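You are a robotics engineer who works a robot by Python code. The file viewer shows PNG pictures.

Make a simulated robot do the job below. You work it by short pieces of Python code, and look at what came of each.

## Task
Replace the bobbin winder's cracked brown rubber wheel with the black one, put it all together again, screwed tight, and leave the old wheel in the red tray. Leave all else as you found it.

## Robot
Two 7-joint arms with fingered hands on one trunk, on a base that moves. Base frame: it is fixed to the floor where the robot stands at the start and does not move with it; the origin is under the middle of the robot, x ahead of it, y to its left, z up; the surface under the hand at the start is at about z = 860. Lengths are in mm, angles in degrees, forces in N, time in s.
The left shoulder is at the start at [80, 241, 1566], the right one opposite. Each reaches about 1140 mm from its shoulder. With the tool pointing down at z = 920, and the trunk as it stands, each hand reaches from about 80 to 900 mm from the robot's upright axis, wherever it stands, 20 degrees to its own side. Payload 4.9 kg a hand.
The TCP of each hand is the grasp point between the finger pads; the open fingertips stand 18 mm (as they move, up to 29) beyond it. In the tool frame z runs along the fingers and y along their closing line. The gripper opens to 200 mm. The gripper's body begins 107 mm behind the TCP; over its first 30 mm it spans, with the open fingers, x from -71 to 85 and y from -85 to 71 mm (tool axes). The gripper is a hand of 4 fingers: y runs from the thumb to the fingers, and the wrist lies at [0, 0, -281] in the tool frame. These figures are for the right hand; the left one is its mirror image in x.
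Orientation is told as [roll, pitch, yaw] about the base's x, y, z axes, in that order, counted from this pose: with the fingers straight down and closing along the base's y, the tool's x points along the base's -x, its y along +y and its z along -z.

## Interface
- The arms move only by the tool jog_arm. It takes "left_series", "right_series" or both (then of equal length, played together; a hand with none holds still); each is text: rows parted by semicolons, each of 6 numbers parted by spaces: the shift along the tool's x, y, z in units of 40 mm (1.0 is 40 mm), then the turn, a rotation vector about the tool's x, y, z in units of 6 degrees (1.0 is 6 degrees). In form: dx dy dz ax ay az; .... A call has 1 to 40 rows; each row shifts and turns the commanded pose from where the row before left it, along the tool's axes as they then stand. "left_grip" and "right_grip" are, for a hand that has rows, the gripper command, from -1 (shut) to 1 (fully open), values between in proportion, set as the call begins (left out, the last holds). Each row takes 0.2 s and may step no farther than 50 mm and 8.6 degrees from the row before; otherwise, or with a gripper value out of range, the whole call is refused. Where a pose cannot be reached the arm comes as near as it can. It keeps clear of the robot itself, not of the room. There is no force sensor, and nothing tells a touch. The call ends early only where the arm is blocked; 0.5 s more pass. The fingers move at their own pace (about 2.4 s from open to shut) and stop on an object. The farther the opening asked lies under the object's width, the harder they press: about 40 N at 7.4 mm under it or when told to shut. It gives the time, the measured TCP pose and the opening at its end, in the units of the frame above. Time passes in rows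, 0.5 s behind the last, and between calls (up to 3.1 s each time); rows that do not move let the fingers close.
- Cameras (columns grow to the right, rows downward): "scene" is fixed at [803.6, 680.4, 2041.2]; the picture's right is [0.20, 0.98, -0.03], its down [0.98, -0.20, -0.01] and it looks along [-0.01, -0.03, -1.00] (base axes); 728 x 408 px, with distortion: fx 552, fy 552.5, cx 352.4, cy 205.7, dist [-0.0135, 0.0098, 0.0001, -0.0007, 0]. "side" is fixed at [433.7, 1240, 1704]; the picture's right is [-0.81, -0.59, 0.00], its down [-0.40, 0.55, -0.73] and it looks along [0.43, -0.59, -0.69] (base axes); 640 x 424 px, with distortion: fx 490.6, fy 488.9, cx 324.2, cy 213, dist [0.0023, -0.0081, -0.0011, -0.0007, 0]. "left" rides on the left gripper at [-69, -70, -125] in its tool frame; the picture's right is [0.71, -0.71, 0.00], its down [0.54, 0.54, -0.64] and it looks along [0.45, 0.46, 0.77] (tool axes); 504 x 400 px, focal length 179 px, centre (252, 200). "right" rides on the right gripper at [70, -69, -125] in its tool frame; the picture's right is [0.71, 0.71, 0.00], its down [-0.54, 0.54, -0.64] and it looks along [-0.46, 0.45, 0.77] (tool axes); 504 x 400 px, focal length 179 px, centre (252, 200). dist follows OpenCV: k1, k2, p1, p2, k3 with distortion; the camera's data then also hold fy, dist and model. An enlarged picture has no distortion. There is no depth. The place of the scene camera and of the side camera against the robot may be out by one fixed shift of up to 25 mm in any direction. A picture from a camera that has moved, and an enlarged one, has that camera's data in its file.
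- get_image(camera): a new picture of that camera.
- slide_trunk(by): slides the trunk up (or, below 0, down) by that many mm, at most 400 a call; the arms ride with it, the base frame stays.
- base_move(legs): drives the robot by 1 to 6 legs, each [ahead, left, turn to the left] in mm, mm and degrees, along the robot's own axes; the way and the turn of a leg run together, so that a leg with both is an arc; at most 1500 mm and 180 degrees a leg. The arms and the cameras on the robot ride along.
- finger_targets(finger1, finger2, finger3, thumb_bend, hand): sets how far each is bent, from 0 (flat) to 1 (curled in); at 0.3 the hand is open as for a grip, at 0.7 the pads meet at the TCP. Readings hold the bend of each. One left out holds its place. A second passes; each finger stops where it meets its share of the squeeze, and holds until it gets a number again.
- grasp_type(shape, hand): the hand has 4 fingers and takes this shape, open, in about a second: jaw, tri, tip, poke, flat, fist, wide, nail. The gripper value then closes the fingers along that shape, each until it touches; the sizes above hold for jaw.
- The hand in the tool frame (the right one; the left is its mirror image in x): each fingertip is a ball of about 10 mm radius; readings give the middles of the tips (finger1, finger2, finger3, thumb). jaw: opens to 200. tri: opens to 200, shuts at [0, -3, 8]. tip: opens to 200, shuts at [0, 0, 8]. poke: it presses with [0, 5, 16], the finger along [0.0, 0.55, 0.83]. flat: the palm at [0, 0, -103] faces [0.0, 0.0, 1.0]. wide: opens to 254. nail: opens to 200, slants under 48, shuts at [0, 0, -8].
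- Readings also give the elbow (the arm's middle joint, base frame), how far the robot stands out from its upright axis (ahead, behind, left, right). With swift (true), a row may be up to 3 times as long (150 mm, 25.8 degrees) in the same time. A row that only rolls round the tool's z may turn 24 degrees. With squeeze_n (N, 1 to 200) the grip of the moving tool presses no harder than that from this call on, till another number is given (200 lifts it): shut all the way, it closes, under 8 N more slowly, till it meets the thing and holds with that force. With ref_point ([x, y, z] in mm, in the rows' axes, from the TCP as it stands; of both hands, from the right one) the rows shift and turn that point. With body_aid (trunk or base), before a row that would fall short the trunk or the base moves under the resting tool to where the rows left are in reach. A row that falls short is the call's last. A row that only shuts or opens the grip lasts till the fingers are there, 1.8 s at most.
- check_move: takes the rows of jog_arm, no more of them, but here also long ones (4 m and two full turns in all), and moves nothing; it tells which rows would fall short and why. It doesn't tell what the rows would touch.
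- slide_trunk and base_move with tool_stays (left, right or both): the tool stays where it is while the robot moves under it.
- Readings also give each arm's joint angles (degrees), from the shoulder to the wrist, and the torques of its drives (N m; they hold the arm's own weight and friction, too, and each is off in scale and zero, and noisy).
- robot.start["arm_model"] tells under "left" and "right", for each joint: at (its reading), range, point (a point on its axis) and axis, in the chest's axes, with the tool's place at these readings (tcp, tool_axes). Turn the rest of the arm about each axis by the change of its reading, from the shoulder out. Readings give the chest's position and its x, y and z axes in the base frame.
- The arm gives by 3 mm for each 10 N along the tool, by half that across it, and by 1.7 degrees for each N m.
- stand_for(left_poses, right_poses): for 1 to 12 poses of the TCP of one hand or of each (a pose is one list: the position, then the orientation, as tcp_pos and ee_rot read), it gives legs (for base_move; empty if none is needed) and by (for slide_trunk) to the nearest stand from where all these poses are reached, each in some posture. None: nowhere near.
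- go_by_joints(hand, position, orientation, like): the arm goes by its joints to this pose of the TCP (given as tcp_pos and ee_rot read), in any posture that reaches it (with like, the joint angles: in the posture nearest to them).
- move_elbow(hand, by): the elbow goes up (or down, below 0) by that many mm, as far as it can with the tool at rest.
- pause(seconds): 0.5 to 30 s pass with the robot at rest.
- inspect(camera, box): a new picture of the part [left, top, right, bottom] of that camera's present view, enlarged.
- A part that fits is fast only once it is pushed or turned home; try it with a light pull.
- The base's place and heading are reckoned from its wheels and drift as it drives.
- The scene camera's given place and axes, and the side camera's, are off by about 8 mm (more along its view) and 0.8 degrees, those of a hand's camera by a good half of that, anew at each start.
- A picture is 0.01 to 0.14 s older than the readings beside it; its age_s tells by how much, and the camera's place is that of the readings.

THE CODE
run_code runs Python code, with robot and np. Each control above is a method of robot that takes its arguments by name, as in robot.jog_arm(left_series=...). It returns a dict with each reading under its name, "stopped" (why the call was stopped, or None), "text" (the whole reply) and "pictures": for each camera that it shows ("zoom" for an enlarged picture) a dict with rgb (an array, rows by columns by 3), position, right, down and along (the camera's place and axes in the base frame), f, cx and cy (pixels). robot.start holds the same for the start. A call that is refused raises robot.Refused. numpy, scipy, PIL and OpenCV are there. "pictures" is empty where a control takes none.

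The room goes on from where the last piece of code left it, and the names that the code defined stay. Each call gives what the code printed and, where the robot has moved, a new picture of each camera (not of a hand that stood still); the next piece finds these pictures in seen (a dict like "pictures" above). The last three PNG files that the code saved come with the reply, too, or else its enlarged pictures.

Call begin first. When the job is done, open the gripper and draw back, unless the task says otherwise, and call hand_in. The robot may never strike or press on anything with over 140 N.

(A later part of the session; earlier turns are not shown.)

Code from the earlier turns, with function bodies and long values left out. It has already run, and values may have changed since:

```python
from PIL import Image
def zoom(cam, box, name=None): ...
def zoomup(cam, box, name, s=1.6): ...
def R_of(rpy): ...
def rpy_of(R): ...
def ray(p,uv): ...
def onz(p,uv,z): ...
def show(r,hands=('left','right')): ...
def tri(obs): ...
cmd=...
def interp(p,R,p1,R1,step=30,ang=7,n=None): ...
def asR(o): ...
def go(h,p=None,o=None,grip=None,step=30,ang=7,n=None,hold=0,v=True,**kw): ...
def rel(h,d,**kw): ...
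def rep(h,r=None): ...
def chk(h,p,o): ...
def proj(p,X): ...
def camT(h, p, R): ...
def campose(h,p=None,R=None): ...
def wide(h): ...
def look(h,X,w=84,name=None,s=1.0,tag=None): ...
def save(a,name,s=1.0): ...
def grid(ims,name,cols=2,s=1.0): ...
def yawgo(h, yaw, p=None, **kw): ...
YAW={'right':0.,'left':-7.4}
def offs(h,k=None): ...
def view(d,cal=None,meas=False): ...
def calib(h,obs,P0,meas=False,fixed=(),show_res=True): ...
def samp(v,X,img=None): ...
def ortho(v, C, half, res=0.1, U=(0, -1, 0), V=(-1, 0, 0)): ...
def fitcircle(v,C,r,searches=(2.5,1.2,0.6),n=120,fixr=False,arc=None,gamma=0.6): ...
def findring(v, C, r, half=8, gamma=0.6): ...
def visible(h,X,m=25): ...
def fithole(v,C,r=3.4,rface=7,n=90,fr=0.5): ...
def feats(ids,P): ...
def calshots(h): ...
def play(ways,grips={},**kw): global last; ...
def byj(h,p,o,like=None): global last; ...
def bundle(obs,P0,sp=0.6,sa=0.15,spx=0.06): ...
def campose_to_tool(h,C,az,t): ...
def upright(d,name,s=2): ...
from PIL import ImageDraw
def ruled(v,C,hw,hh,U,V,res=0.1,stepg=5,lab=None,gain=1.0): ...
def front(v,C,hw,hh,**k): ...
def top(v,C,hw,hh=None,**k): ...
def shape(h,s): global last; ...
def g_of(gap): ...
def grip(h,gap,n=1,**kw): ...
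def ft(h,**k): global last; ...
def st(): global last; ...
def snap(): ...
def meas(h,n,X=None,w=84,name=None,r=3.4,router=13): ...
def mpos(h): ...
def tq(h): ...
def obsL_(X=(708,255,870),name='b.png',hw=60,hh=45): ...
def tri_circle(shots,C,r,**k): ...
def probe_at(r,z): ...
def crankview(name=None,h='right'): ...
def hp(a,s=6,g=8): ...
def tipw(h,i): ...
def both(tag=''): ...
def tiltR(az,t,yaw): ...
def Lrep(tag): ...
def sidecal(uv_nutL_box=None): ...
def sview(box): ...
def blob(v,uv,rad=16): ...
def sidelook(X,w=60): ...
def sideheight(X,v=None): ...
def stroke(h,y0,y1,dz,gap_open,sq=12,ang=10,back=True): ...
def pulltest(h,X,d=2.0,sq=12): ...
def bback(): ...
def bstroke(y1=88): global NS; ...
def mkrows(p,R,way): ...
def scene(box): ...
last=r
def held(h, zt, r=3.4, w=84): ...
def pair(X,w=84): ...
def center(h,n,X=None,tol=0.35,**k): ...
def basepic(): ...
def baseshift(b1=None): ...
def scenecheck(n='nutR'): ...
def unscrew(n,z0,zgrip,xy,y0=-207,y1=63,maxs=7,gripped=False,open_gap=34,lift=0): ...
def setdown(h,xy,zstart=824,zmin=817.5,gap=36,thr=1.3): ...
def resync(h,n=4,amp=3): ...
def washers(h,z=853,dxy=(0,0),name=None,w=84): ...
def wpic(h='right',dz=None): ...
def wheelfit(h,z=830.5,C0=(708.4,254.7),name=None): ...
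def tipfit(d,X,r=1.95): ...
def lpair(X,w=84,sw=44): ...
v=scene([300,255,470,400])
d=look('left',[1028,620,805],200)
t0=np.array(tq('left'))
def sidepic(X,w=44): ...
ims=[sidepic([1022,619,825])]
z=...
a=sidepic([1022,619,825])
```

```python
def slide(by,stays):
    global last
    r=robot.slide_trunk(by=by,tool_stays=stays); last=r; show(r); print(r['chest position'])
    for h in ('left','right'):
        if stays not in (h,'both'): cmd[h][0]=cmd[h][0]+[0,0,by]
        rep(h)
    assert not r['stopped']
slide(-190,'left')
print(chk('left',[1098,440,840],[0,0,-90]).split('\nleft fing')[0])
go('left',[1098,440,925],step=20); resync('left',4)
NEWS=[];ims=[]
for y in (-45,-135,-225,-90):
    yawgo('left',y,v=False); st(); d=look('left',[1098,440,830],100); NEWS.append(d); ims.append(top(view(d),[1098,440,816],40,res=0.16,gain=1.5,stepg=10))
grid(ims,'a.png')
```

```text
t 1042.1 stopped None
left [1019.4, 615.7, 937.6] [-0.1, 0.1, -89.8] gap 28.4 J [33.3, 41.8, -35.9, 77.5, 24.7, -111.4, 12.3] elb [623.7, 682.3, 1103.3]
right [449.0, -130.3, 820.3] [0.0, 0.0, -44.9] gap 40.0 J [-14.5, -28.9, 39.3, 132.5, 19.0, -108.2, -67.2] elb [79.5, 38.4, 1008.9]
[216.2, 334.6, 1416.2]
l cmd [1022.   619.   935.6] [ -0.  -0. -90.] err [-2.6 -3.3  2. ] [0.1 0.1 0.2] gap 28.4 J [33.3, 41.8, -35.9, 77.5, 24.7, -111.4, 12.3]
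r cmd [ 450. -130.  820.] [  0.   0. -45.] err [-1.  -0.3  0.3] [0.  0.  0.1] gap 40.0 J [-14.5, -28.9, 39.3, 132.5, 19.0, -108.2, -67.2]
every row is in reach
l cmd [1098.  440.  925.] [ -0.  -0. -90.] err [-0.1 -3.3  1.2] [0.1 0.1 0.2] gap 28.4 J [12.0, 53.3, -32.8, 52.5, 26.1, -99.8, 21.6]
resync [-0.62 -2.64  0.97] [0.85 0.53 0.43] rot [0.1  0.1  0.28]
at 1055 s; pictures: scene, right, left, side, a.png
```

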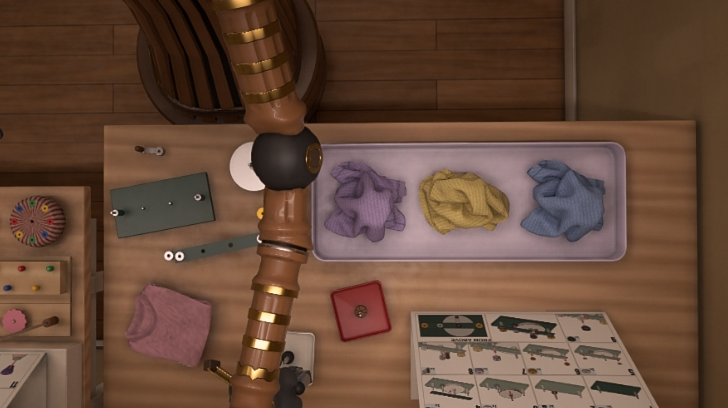

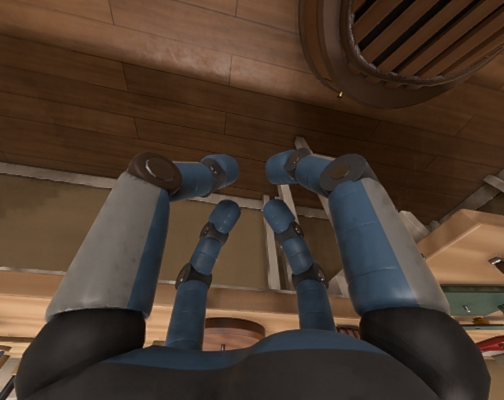

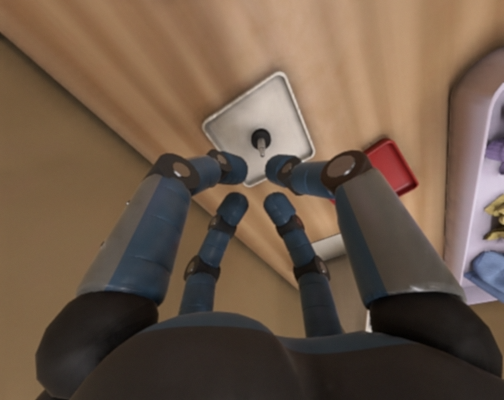

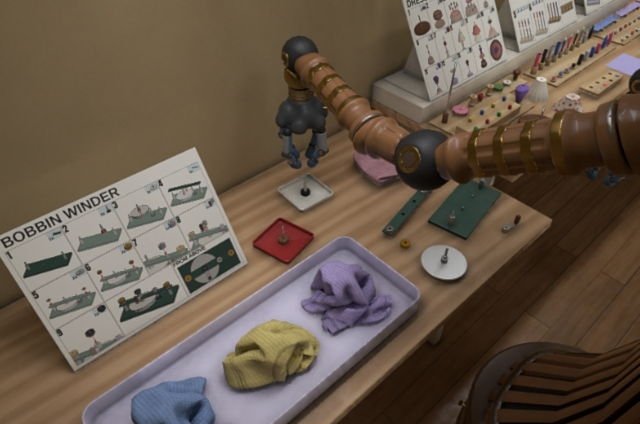

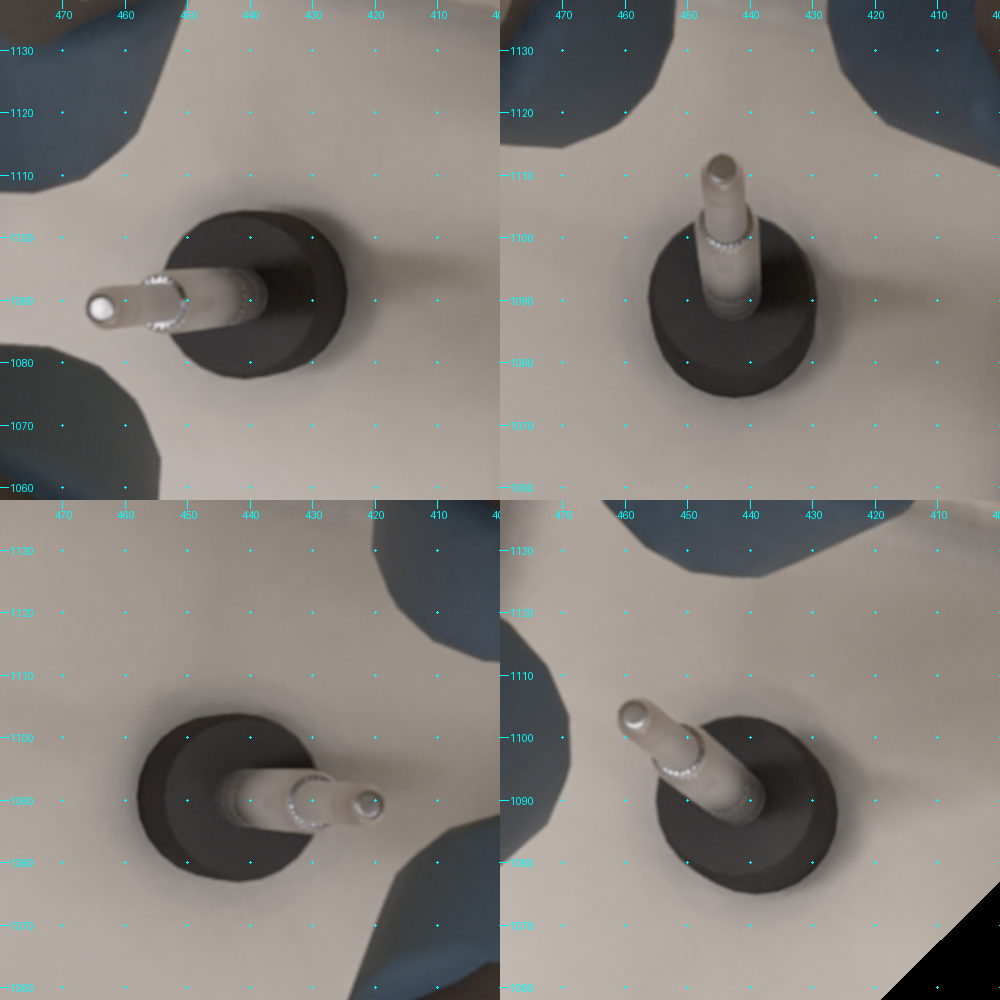

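```python
yawgo('left',-45,[1090.8,442,900],v=False); print(chk('left',[1090.8,442,841],[0,0,-45]).split('\nleft fing')[0])
go('left',[1090.8,442,870],step=10,v=False); go('left',[1090.8,442,841.5],step=5); st()
def spindle(h,X,name=None):
    # X: expected tyre-top centre. Shows the picture on the tyre's top plane and on the spindle's tip plane
    X=np.array(X,float); d=look(h,X+[0,0,18],84); v=view(d); T=X+[0,0,42]
    f=fitcircle(v,findring(v,T,1.9,half=3),1.9,searches=(0.6,0.4),n=60); print('tip',f and (f['C'].round(2),round(f['r'],2)))
    return [top(v,X,20,res=0.08,gain=1.7),top(v,T,10,res=0.04,gain=1.3)]
ims=spindle('left',[1090.8,442,816.8]); grid(ims,'a.png'); save(sidepic([1090.8,442,830]),'b.png',1.4)
```

```text
every row is in reach
l cmd [1090.8  442.   841.5] [ -0.  -0. -45.] err [ 0.4 -0.9 -0.3] [-0.3 -0.   0. ] gap 28.4 J [8.6, 49.7, -26.5, 44.8, 20.0, -91.1, 62.2]
tip (array([1089.3 ,  441.21,  858.8 ]), np.float64(1.69))
at 1060 s; pictures: scene, left, side, a.png, b.png
```

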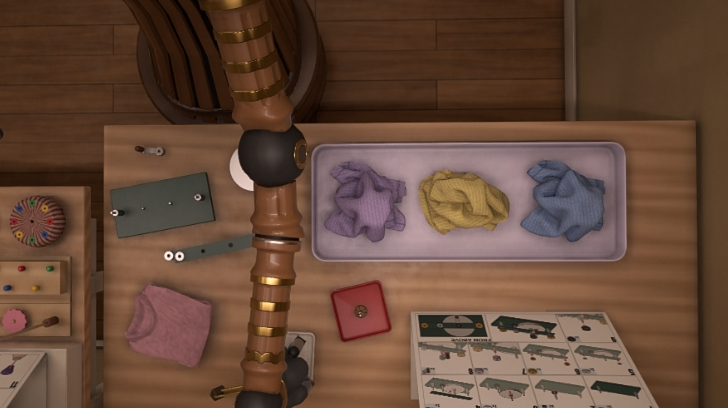

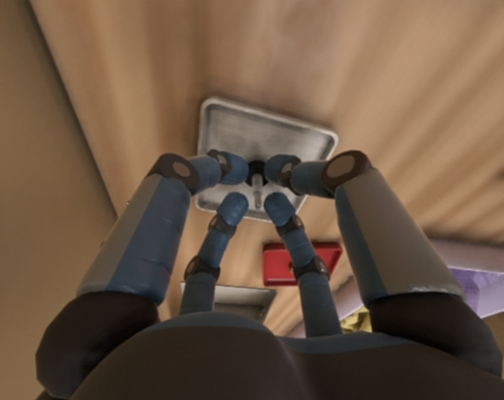

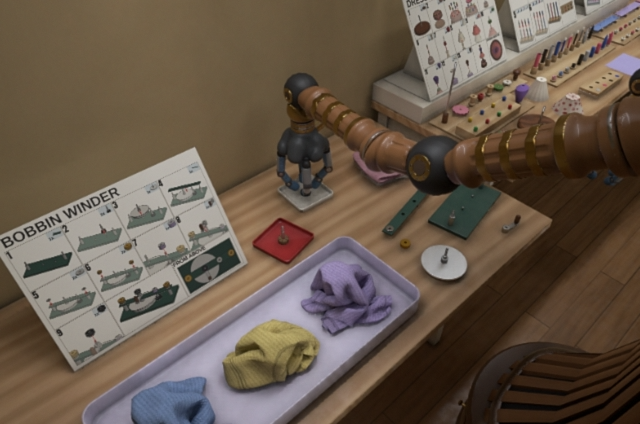

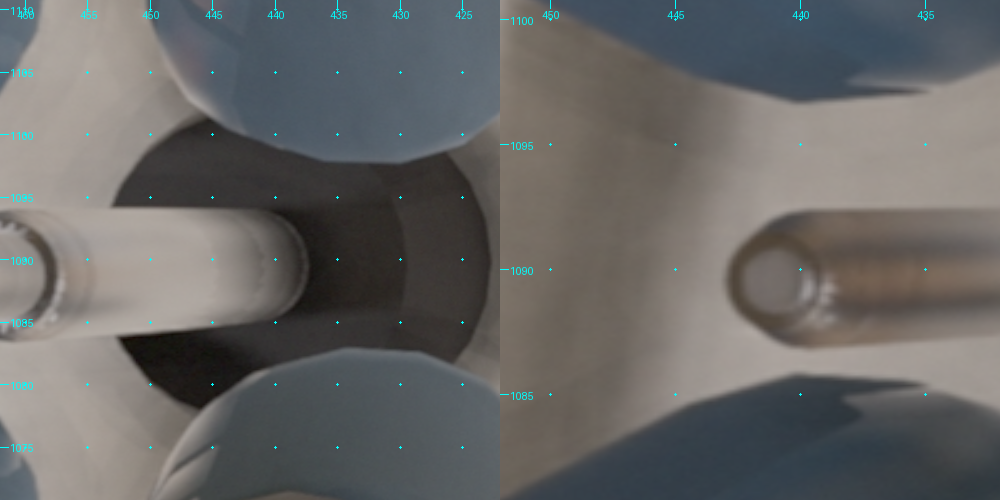

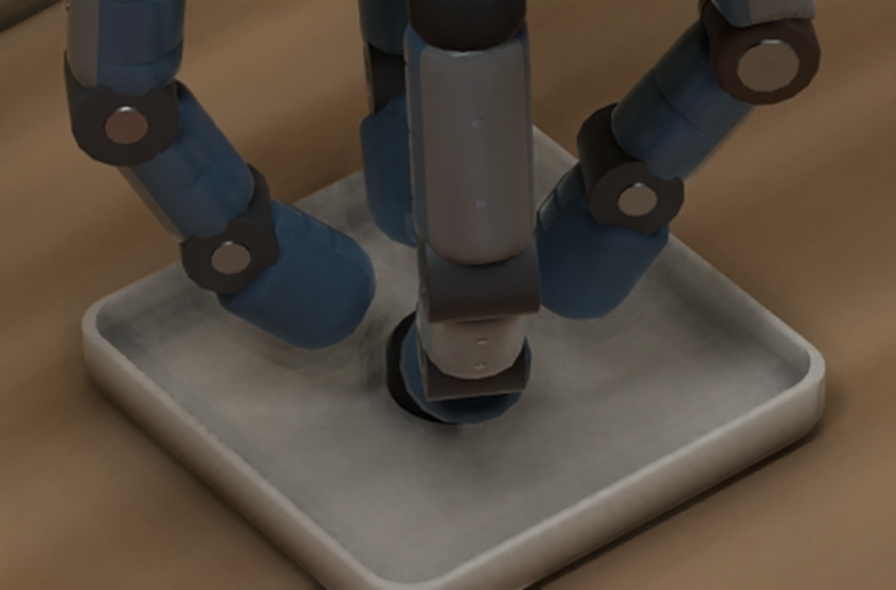

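```python
rel('left',[-1.1,-0.3,0]); grip('left',0,4,squeeze_n=15); st(); print(last['left_fingertips'])
ims=spindle('left',[1089.7,441.7,816.8])
rel('left',[0,0,25],step=3); st(); ims+=spindle('left',[1089.7,441.7,841.8]); grid(ims,'a.png'); save(sidepic([1090.8,442,845]),'b.png',1.4)
```

```text
l cmd [1089.7  441.7  841.5] [ -0.  -0. -45.] err [-0.8 -0.2 -0.1] [-0.1 -0.   0. ] gap 28.4 J [8.7, 49.4, -26.5, 45.3, 19.9, -91.3, 62.3]
l gap 2.6 [0.7, 0.69, 0.69, 0.7] [[-10.7, -0.1, 8.5], [0.5, 12.2, 7.5], [12.6, -0.1, 8.5], [0.1, -10.6, 7.7]]
[[-10.7, -0.1, 8.5], [0.5, 12.2, 7.5], [12.6, -0.1, 8.5], [0.1, -10.6, 7.7]]
tip (array([1088.96,  442.43,  858.8 ]), np.float64(1.95))
l cmd [1089.7  441.7  866.5] [ -0.  -0. -45.] err [0.6 0.2 0.1] [-0.1 -0.   0. ] gap 2.6 J [9.4, 49.3, -26.2, 49.3, 19.7, -94.9, 62.8]
tip (array([1089.43,  442.68,  883.8 ]), np.float64(1.74))
at 1066 s; pictures: scene, left, side, a.png, b.png
```

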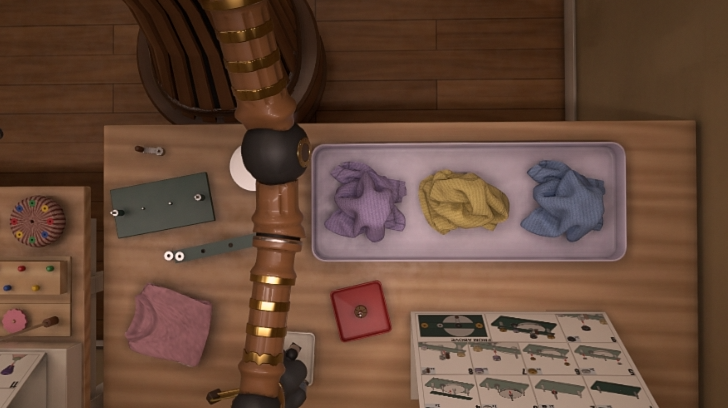

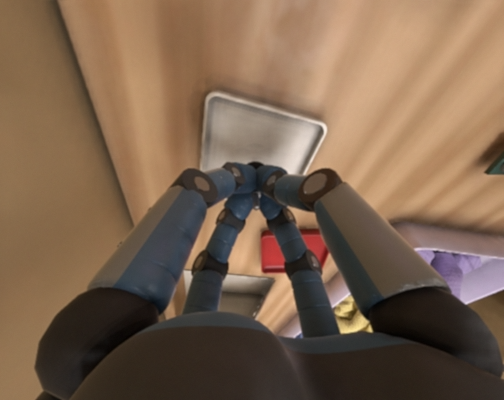

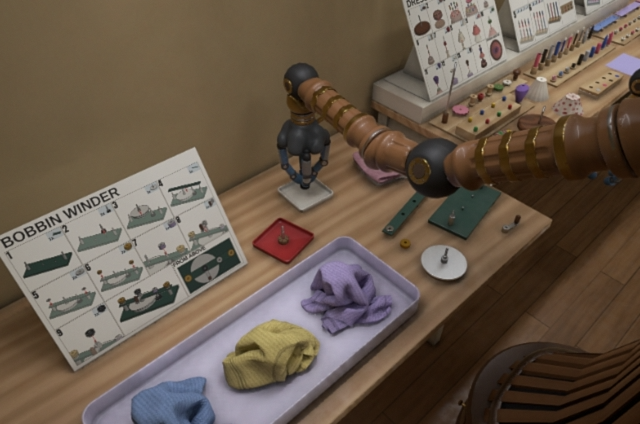

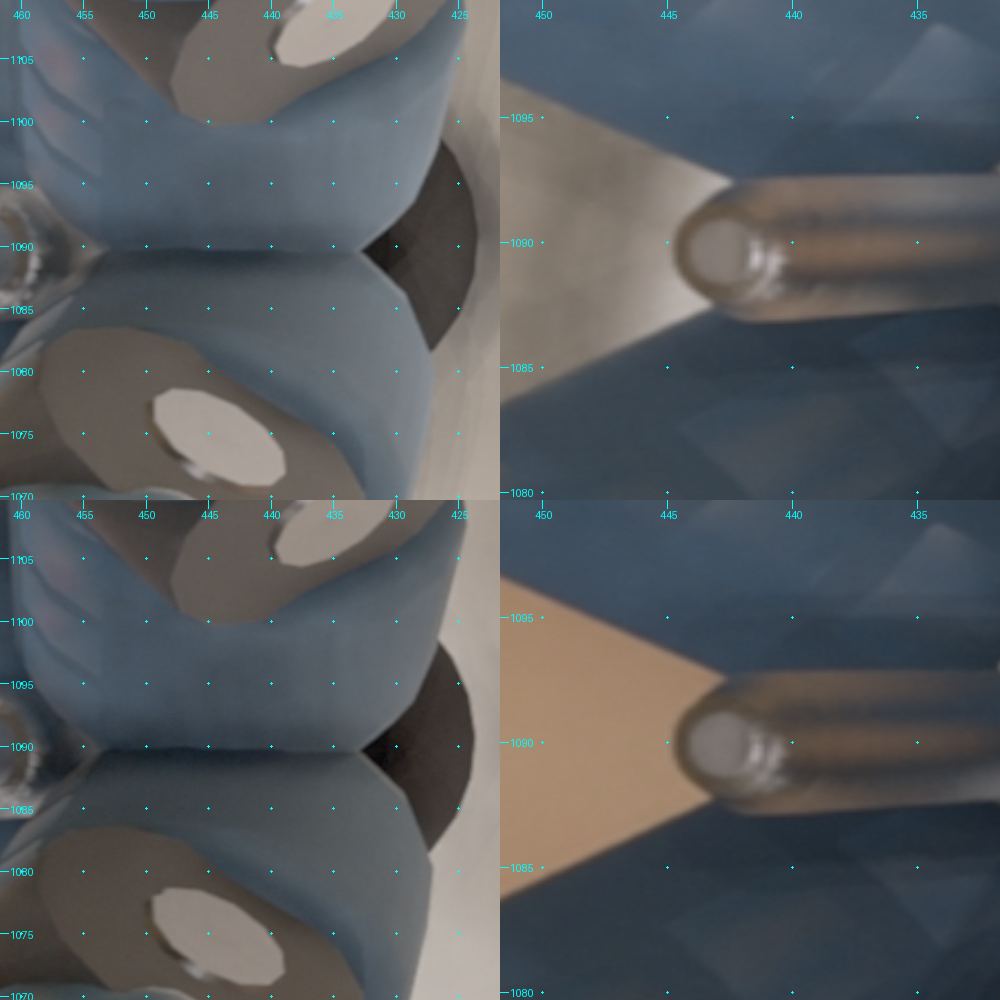

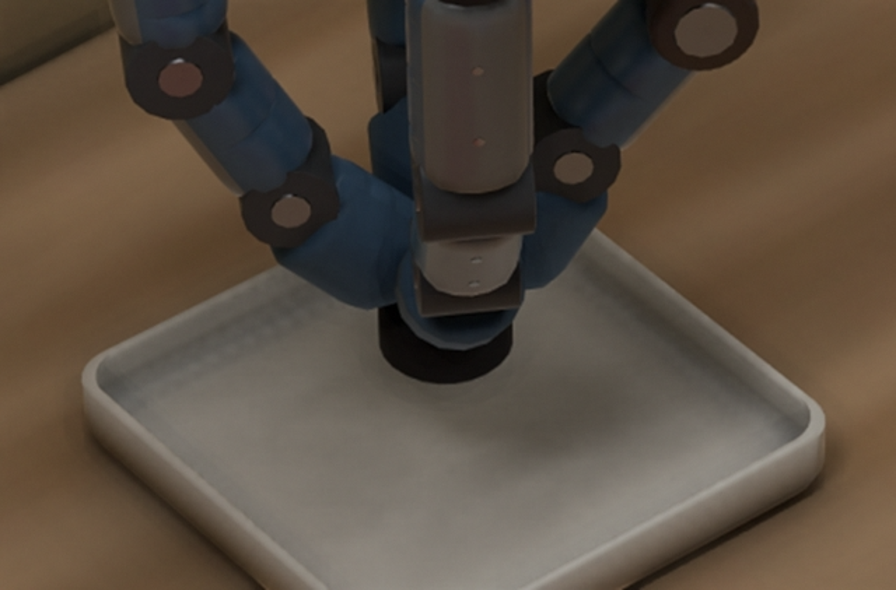

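```python
rel('left',[0,0,60],step=10,v=False); go('left',[1010,440,930],step=15)
slide(190,'left')
go('left',[707.3,192.9,935],step=15); resync('left',4)
grip('right',10,3)
p,R=campose_to_tool('right',[430,70,905],24,55); print(p,rpy_of(R),chk('right',p,R))
```

```text
l cmd [1010.  440.  930.] [ -0.  -0. -45.] err [-0.8  0.2  1.4] [-0.1 -0.1  0. ] gap 2.9 J [14.3, 39.2, -27.6, 77.5, 18.5, -112.0, 67.5]
t 1072.5 stopped None
left [1008.2, 440.0, 929.3] [0.0, -0.1, -45.1] gap 2.8 J [12.5, 35.8, -29.9, 56.5, 17.0, -88.4, 64.6] elb [612.9, 568.3, 1263.6]
right [450.3, -130.7, 1009.2] [0.0, 0.1, -44.9] gap 40.0 J [-14.4, -28.8, 39.2, 132.6, 18.9, -108.3, -67.3] elb [77.8, 33.5, 1198.1]
[218.1, 333.6, 1603.9]
l cmd [1010.  440.  930.] [ -0.  -0. -45.] err [-1.8  0.  -0.7] [-0.1 -0.1 -0.1] gap 2.8 J [12.5, 35.8, -29.9, 56.5, 17.0, -88.4, 64.6]
r cmd [ 450. -130. 1010.] [  0.   0. -45.] err [ 0.3 -0.7 -0.8] [0.1 0.1 0.1] gap 40.0 J [-14.4, -28.8, 39.2, 132.6, 18.9, -108.3, -67.3]
l cmd [707.3 192.9 935. ] [ -0.  -0. -45.] err [-0.2  0.4  1.1] [-0.1 -0.   0.1] gap 2.8 J [-3.8, 12.1, -38.9, 92.3, 7.7, -101.4, 96.2]
resync [-1.29 -0.34  0.9 ] [0.34 0.95 0.58] rot [-0.05 -0.02  0.05]
r gap 9.0 [0.68, 0.68, 0.68, 0.68] [[13.7, -0.1, 7.7], [0.1, 14.9, 8.7], [-15.4, -0.2, 8.1], [-0.4, -14.2, 8.6]]
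[569.38 132.29 917.68] [ 45.28 -35.4  -36.16] every row is in reach
right fingertips at the last pose, as now bent (base frame): [[566.0, 142.0, 904.0], [576.0, 147.0, 921.0], [585.0, 128.0, 921.0], [574.0, 124.0, 904.0]]
at 1084 s; pictures: scene, right, left, side
```

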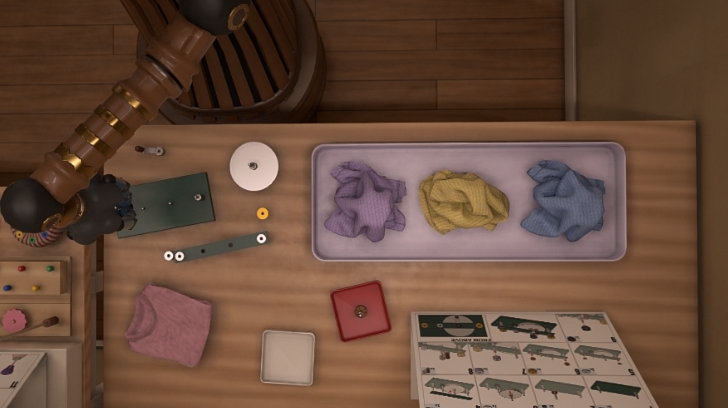

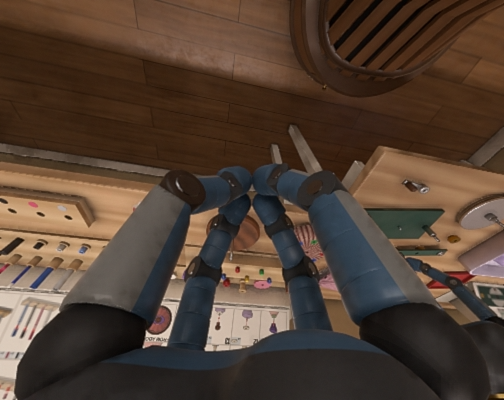

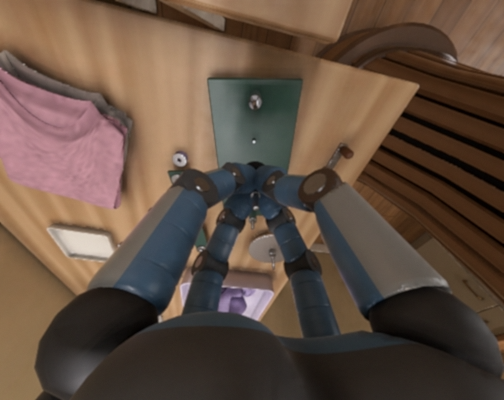

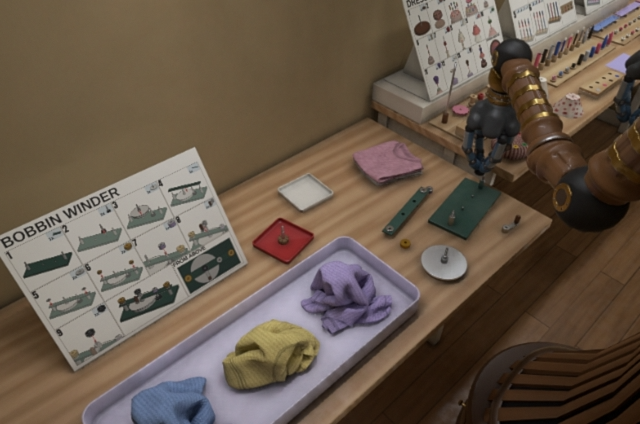

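```python
go('right',[520,70,990],R); go('right',p,R,step=15); st()
PIN2=np.array([707.3,192.9,823.5])
def perp(v,X,hw=25,hh=25,res=0.08,gain=1.6):
    # picture on the upright plane through X that faces the camera; marks every 5 mm from X
    d=np.array(X,float)-v['position']; d[2]=0; d/=np.linalg.norm(d); U=np.array([d[1],-d[0],0.])
    a,b=np.meshgrid(np.arange(-hw,hw,res)+res/2,np.arange(-hh,hh,res)+res/2)
    im=np.nan_to_num(samp(v,np.array(X,float)+a[...,None]*U+b[...,None]*np.array([0,0,-1.]))); im=(255*(im/255).clip(0,1)**(1/gain)).astype(np.uint8)
    I=Image.fromarray(im); D=ImageDraw.Draw(I)
    for i in range(-int(hw//5)*5,int(hw)+1,5):
        x=(i+hw)/res; D.text((x-5,2),str(i),fill=(0,255,255))
        for j in range(-int(hh//5)*5,int(hh)+1,5):
            y=(j+hh)/res; D.point([(x,y),(x+1,y),(x-1,y),(x,y+1),(x,y-1)],fill=(0,255,255))
            if i==0: D.text((2,y-5),'%.1f'%(X[2]-j),fill=(0,255,255))
    D.text((4,I.height-14),'right=(%.2f,%.2f)'%(U[0],U[1]),fill=(255,255,0))
    return np.array(I)
def twoview(X,obs='right',name='a.png',**k):
    a=perp(view(look(obs,X,84)),X,**k); b=perp(sidelook(X,44),X,**k); grid([a,b],name); return a,b
d=look('left',PIN2,84); v=view(d); f=fitcircle(v,findring(v,PIN2,1.9,half=3),1.9,searches=(0.6,0.4),n=60); print(f)
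go('left',[707.3,192.5,880],step=10,v=False); go('left',[707.3,192.5,863],step=3); st()
a,b=twoview(PIN2+[0,0,5])
```

```text
r cmd [520.  70. 990.] [ 45.3 -35.4 -36.2] err [ 1.4  0.1 -0.8] [ 0.1  0.3 -0. ] gap 9.0 J [-13.3, -53.2, 16.1, 125.5, 63.1, -34.1, -109.0]
r cmd [569.4 132.3 917.7] [ 45.3 -35.4 -36.2] err [0.7 1.1 0.4] [0.1 0.2 0.1] gap 9.0 J [-10.5, -43.7, 6.5, 114.5, 55.3, -29.0, -108.2]
{'C': array([707.27, 192.74, 823.5 ]), 'r': np.float64(1.55756895986729), 'uv': array([251.89, 196.18]), 'mad': 0.04445709946299037, 'n': 60}
l cmd [707.3 192.5 863. ] [ -0.  -0. -45.] err [ 2.1 -0.1  1. ] [ 0.  -0.1  0.1] gap 2.9 J [-5.2, 12.2, -38.4, 81.8, 7.6, -91.3, 95.6]
at 1093 s; pictures: scene, right, left, side, a.png
```

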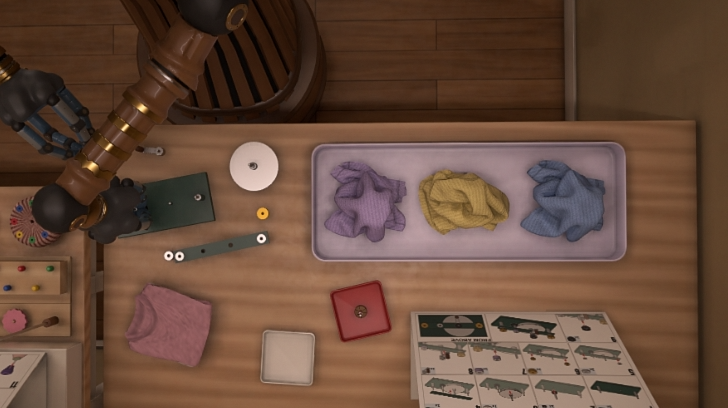

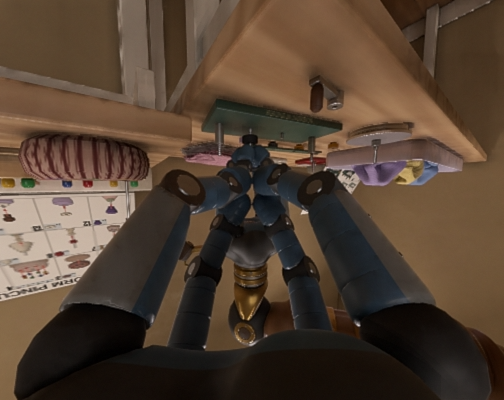

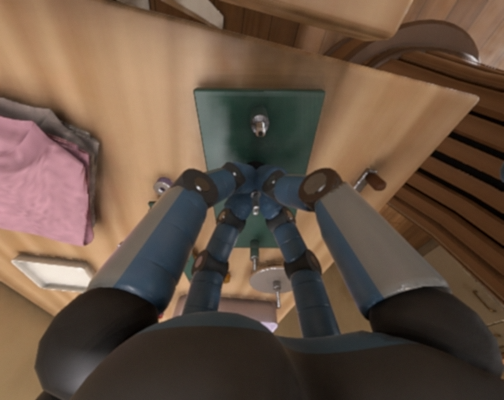

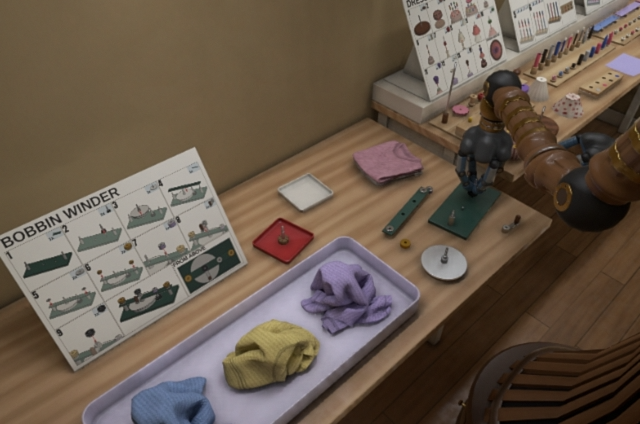

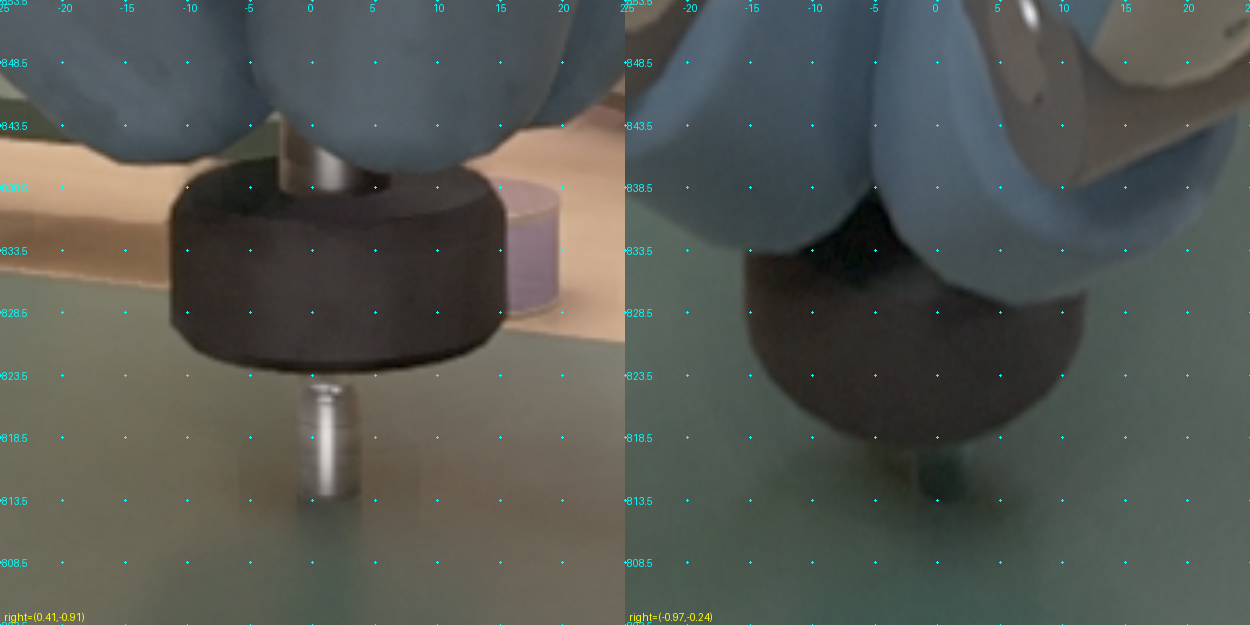

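```python
rel('left',[-2.2,-0.2,-1.5]); st(); a,b=twoview(PIN2+[0,0,5])
```

```text
l cmd [705.1 192.3 861.5] [ -0.  -0. -45.] err [ 0.9  0.2 -0.7] [ 0.  -0.1  0.1] gap 2.7 J [-5.3, 12.0, -38.4, 81.9, 7.4, -91.2, 95.8]
at 1094 s; pictures: scene, side, a.png
```

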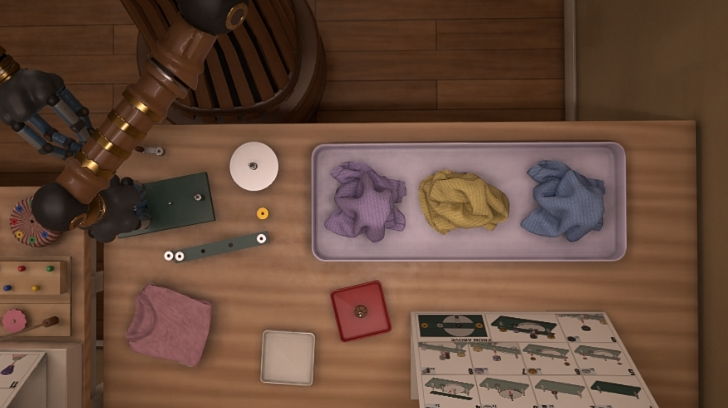

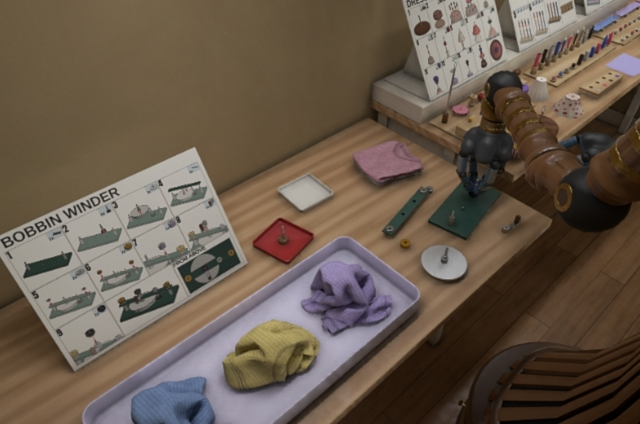

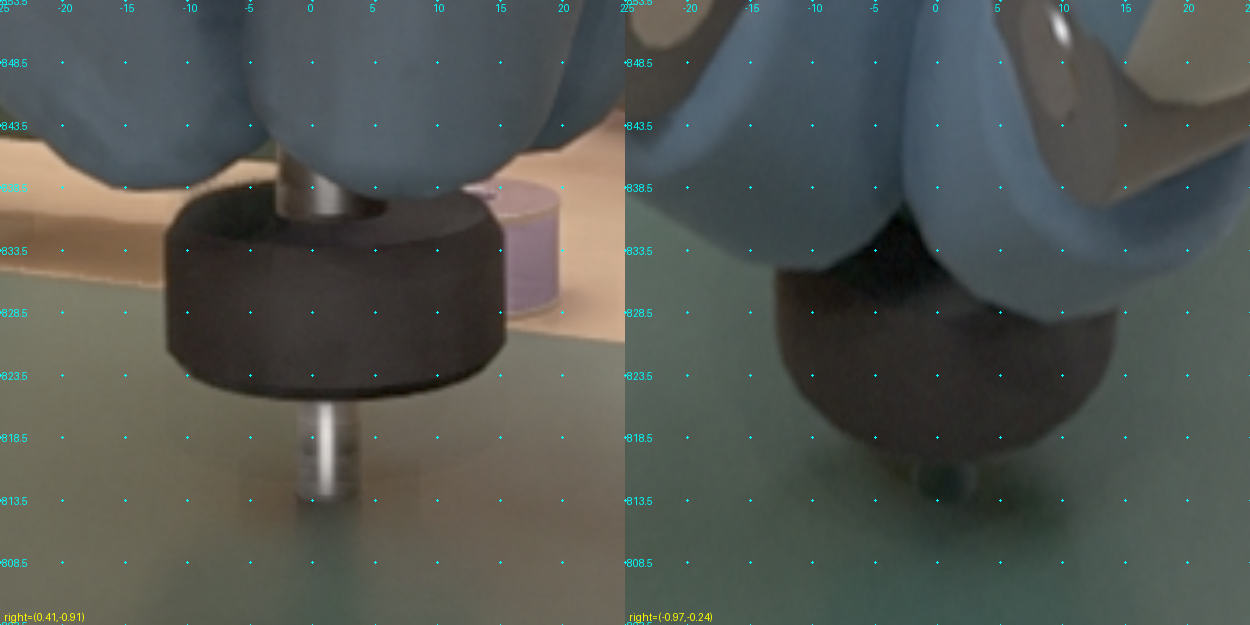

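```python
rel('left',[0,0.55,-0.5]); t0=np.array(tq('left')); ims=[]
for dz in (2.5,2.5,2.5):
    rel('left',[0,0,-dz],step=0.8); t=np.array(tq('left')); print((t-t0).round(1))
    ims.append(perp(view(look('right',PIN2+[0,0,5],84)),PIN2+[0,0,5],res=0.12))
    if (t0-t)[3]>2: break
grid(ims,'a.png',3)
```

```text
l cmd [705.1 192.9 861. ] [ -0.  -0. -45.] err [ 1.6  0.1 -0.4] [-0.1 -0.1  0.1] gap 2.3 J [-5.2, 11.9, -38.4, 81.9, 7.4, -91.1, 95.6]
l cmd [705.1 192.9 858.5] [ -0.  -0. -45.] err [ 1.8 -0.3 -0.3] [ 0.1 -0.1  0.1] gap 2.5 J [-5.3, 12.0, -38.4, 81.5, 7.4, -90.8, 95.7]
[-0.3  1.  -0.6 -0.2  0.1 -0.1  0. ]
l cmd [705.1 192.9 856.1] [ -0.  -0. -45.] err [ 0.8  0.  -0.9] [ 0.  -0.1  0.1] gap 2.9 J [-5.4, 11.9, -38.4, 81.3, 7.4, -90.5, 95.8]
[-1.7  0.3 -0.7 -0.7  0.2 -0.1 -0.1]
l cmd [705.1 192.9 853.6] [ -0.  -0. -45.] err [ 1.3 -1.   0.7] [ 0.  -0.1  0.1] gap 2.8 J [-5.4, 11.9, -38.4, 81.0, 7.4, -90.2, 95.7]
[-1.2 -0.4  0.  -0.4  0.1 -0.3  0. ]
at 1098 s; pictures: scene, left, side, a.png
```

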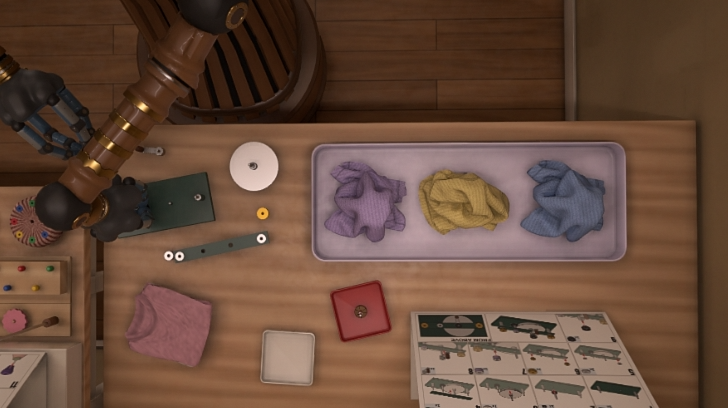

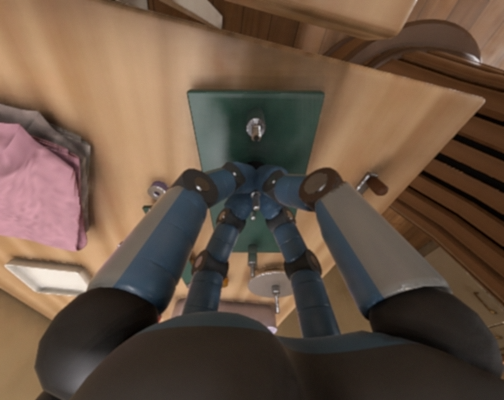

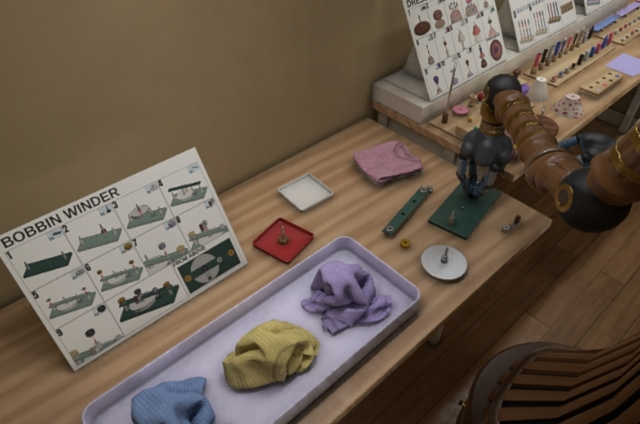

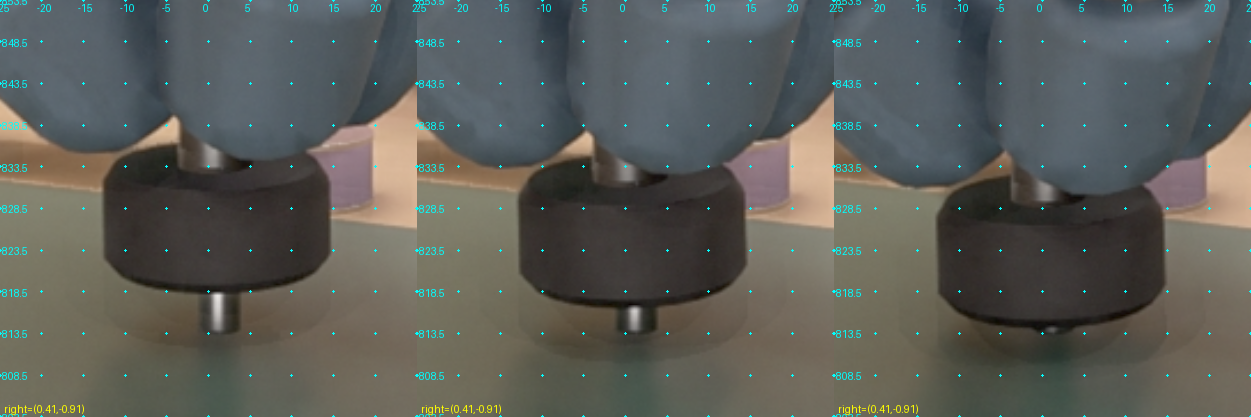

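```python
ims=[]
for dz in (2,1.5,1.2,1.0):
    rel('left',[0,0,-dz],step=0.8); t=np.array(tq('left')); print((t-t0).round(1))
    ims.append(perp(view(look('right',PIN2+[0,0,5],84)),PIN2+[0,0,5],res=0.12))
    if (t0-t)[3]>2.5: break
rel('left',[0,0,1.5],v=False); grip('left',26,2); st(); ims.append(perp(view(look('right',PIN2+[0,0,5],84)),PIN2+[0,0,5],res=0.12))
rel('left',[1.0,0,55],step=6); st(); ims.append(perp(view(look('right',PIN2+[0,0,5],84)),PIN2+[0,0,5],res=0.12))
grid(ims,'a.png',3)
a,b=twoview(PIN2+[0,0,20],name='b.png',hw=30,hh=35,res=0.1)
```

```text
l cmd [705.1 192.9 851.6] [ -0.  -0. -45.] err [ 0.4 -2.5 -0.2] [ 0.  -0.1  0. ] gap 2.7 J [-5.5, 11.9, -38.3, 80.6, 7.4, -89.8, 95.7]
[ 0.  -0.4  0.1  0.2  0.  -0.3 -0.1]
l cmd [705.1 192.9 850.1] [ -0.  -0. -45.] err [-0.1 -0.1  2.2] [-0.1 -0.   0.2] gap 2.6 J [-5.5, 11.9, -38.3, 80.5, 7.4, -89.7, 95.7]
[-1.2 -0.2 -0.5 -0.7  0.2 -0.4 -0. ]
l cmd [705.1 192.9 848.9] [ -0.  -0. -45.] err [ 0.1 -0.5  3.1] [-0.1 -0.1  0. ] gap 2.3 J [-5.6, 12.1, -38.3, 80.3, 7.4, -89.6, 95.7]
[ 0.3 -1.  -0.2 -1.2  0.1 -0.2 -0. ]
l cmd [705.1 192.9 847.9] [ -0.  -0. -45.] err [ 0.3 -0.5  3.9] [ 0.  -0.   0.1] gap 2.4 J [-5.6, 12.1, -38.3, 80.2, 7.5, -89.6, 95.7]
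[-0.4 -1.8  0.3 -2.5 -0.  -0.2  0. ]
l gap 27.2 [0.65, 0.65, 0.65, 0.65] [[-22.8, 0.1, 7.9], [0.3, 23.1, 8.0], [21.9, -0.5, 8.4], [0.4, -22.7, 7.7]]
l cmd [706.1 192.9 904.4] [ -0.  -0. -45.] err [ 1.9  0.8 -0.9] [-0.1 -0.1  0.1] gap 27.3 J [-2.9, 12.2, -40.5, 87.8, 7.9, -96.9, 96.2]
at 1108 s; pictures: scene, left, side, a.png, b.png
```

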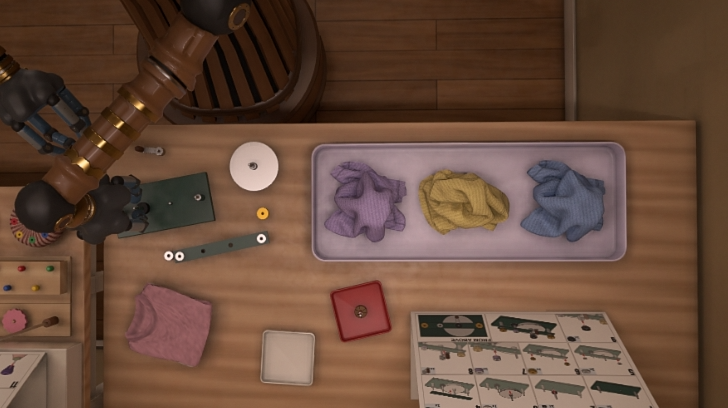

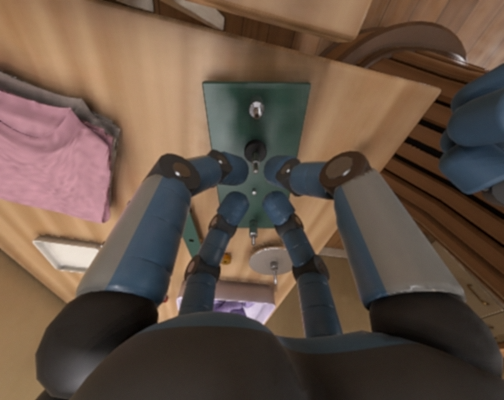

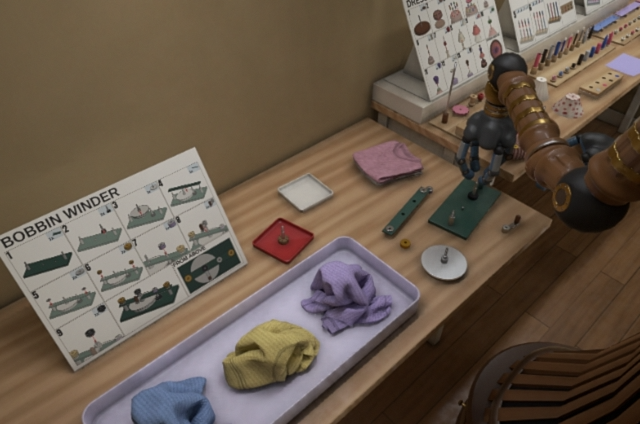

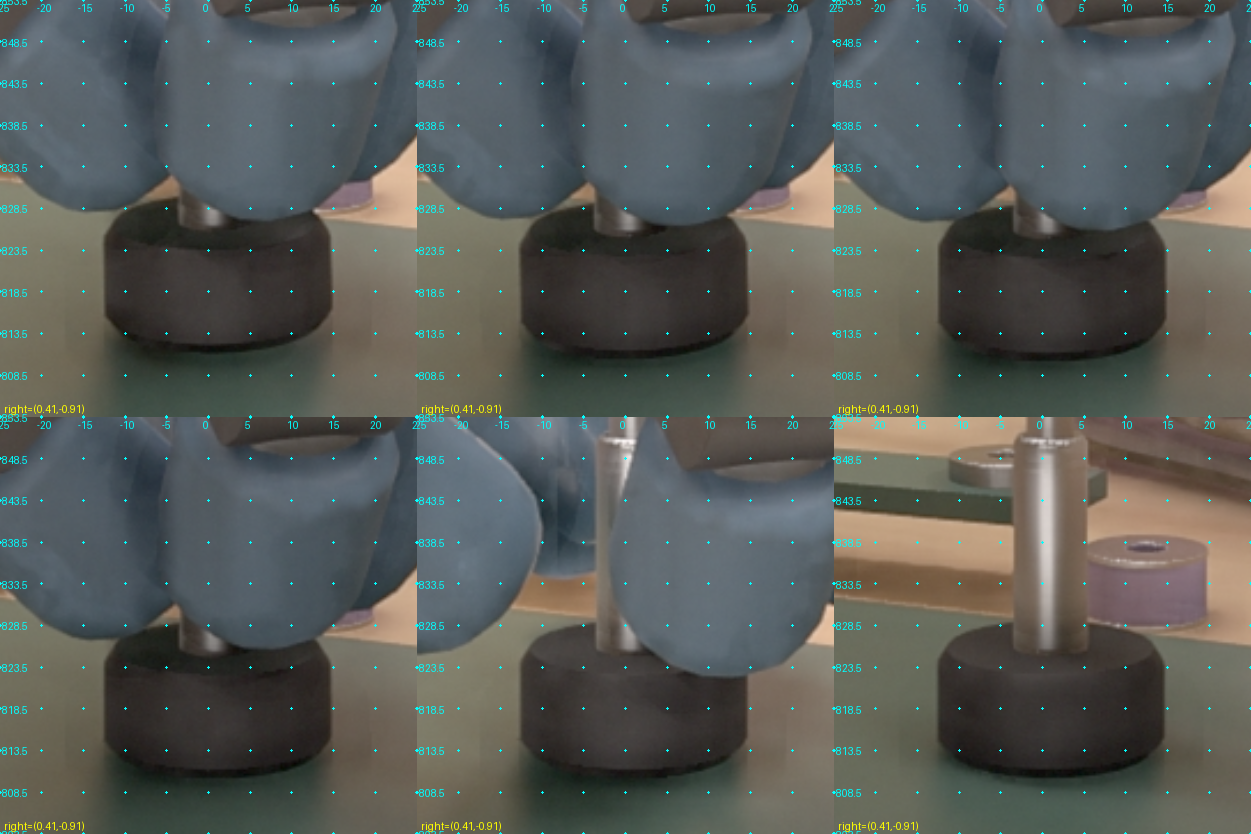

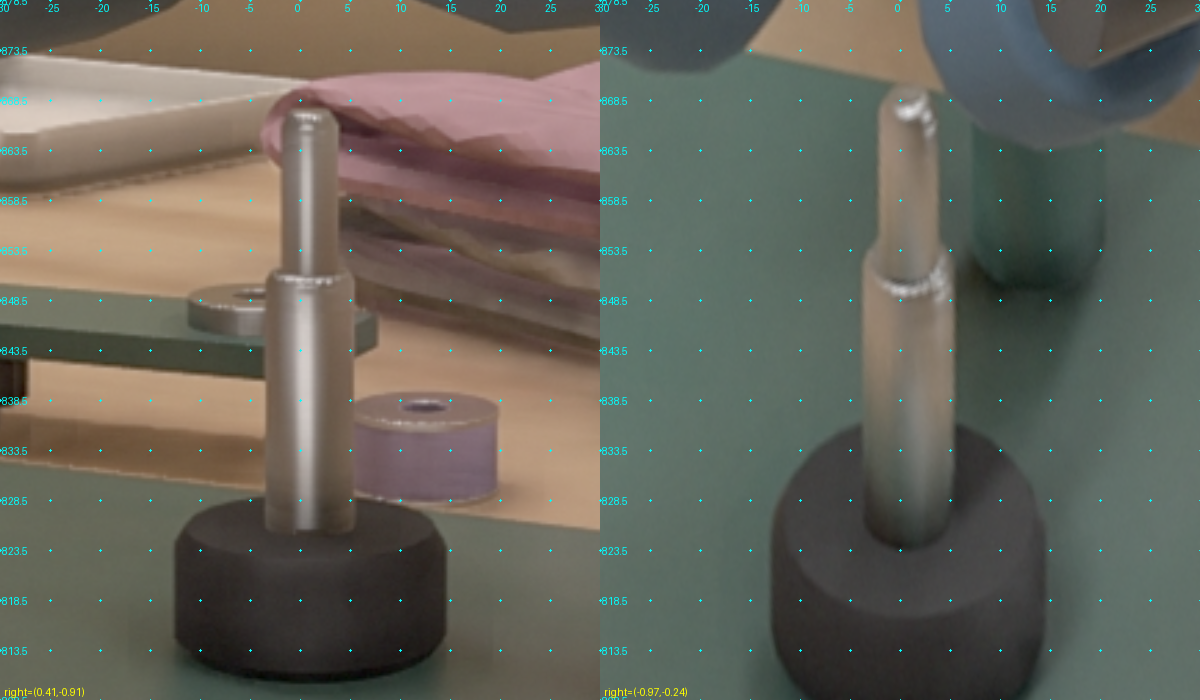

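```python
rel('left',[0,0,40],v=False); yawgo('left',-135,[600,520,960],v=False); yawgo('left',-170,[450,700,930],v=False)
go('right',[560,130,985],v=False); go('right',[640,250,965],[0,0,0],v=False); YAW['right']=0
byj('right',[660,300,960],[0,0,44.3],like=[-30,3,-3,100,0,-105,-110]); grip('right',122,6)
go('right',[664.6,452.3,930],step=20,v=False); go('right',[664.6,452.3,850],step=12); st()
f=wheelfit('right',816.2,(664.6,452.3))
go('right',[f['C'][0],f['C'][1],822],step=5); st(); f=wheelfit('right',816.2,(664.6,452.3),name='a.png'); print(cmd['right'][0]-f['C'])
```

```text
r cmd [660. 300. 960.] [ 0.   0.  44.3] err [ 0.8 -0.5 -0.2] [ 0.   0.3 -0. ] gap 9.0 J [-10.0, 0.7, -25.9, 106.5, 0.5, -107.3, -105.8]
r gap 121.4 [0.46, 0.46, 0.46, 0.46] [[69.8, 0.0, 8.2], [0.1, 71.2, 7.4], [-69.5, -0.1, 7.1], [0.3, -70.6, 8.2]]
r cmd [664.6 452.3 850. ] [ 0.   0.  44.3] err [ 0.2 -0.1 -2. ] [ 0.   0.3 -0.1] gap 121.5 J [-23.5, 13.6, -33.4, 77.4, 7.6, -88.9, -85.7]
wheel [665.05 453.34 816.2 ] 54.53 0.1
r cmd [665.1 453.3 822. ] [ 0.   0.  44.3] err [ 0.4  0.4 -1.1] [ 0.   0.3 -0.1] gap 121.5 J [-24.3, 14.5, -33.5, 72.6, 8.2, -84.8, -85.4]
wheel [664.21 452.28 816.2 ] 54.37 0.16
[0.86 1.05 5.8 ]
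at 1130 s; pictures: scene, right, left, side, a.png
```

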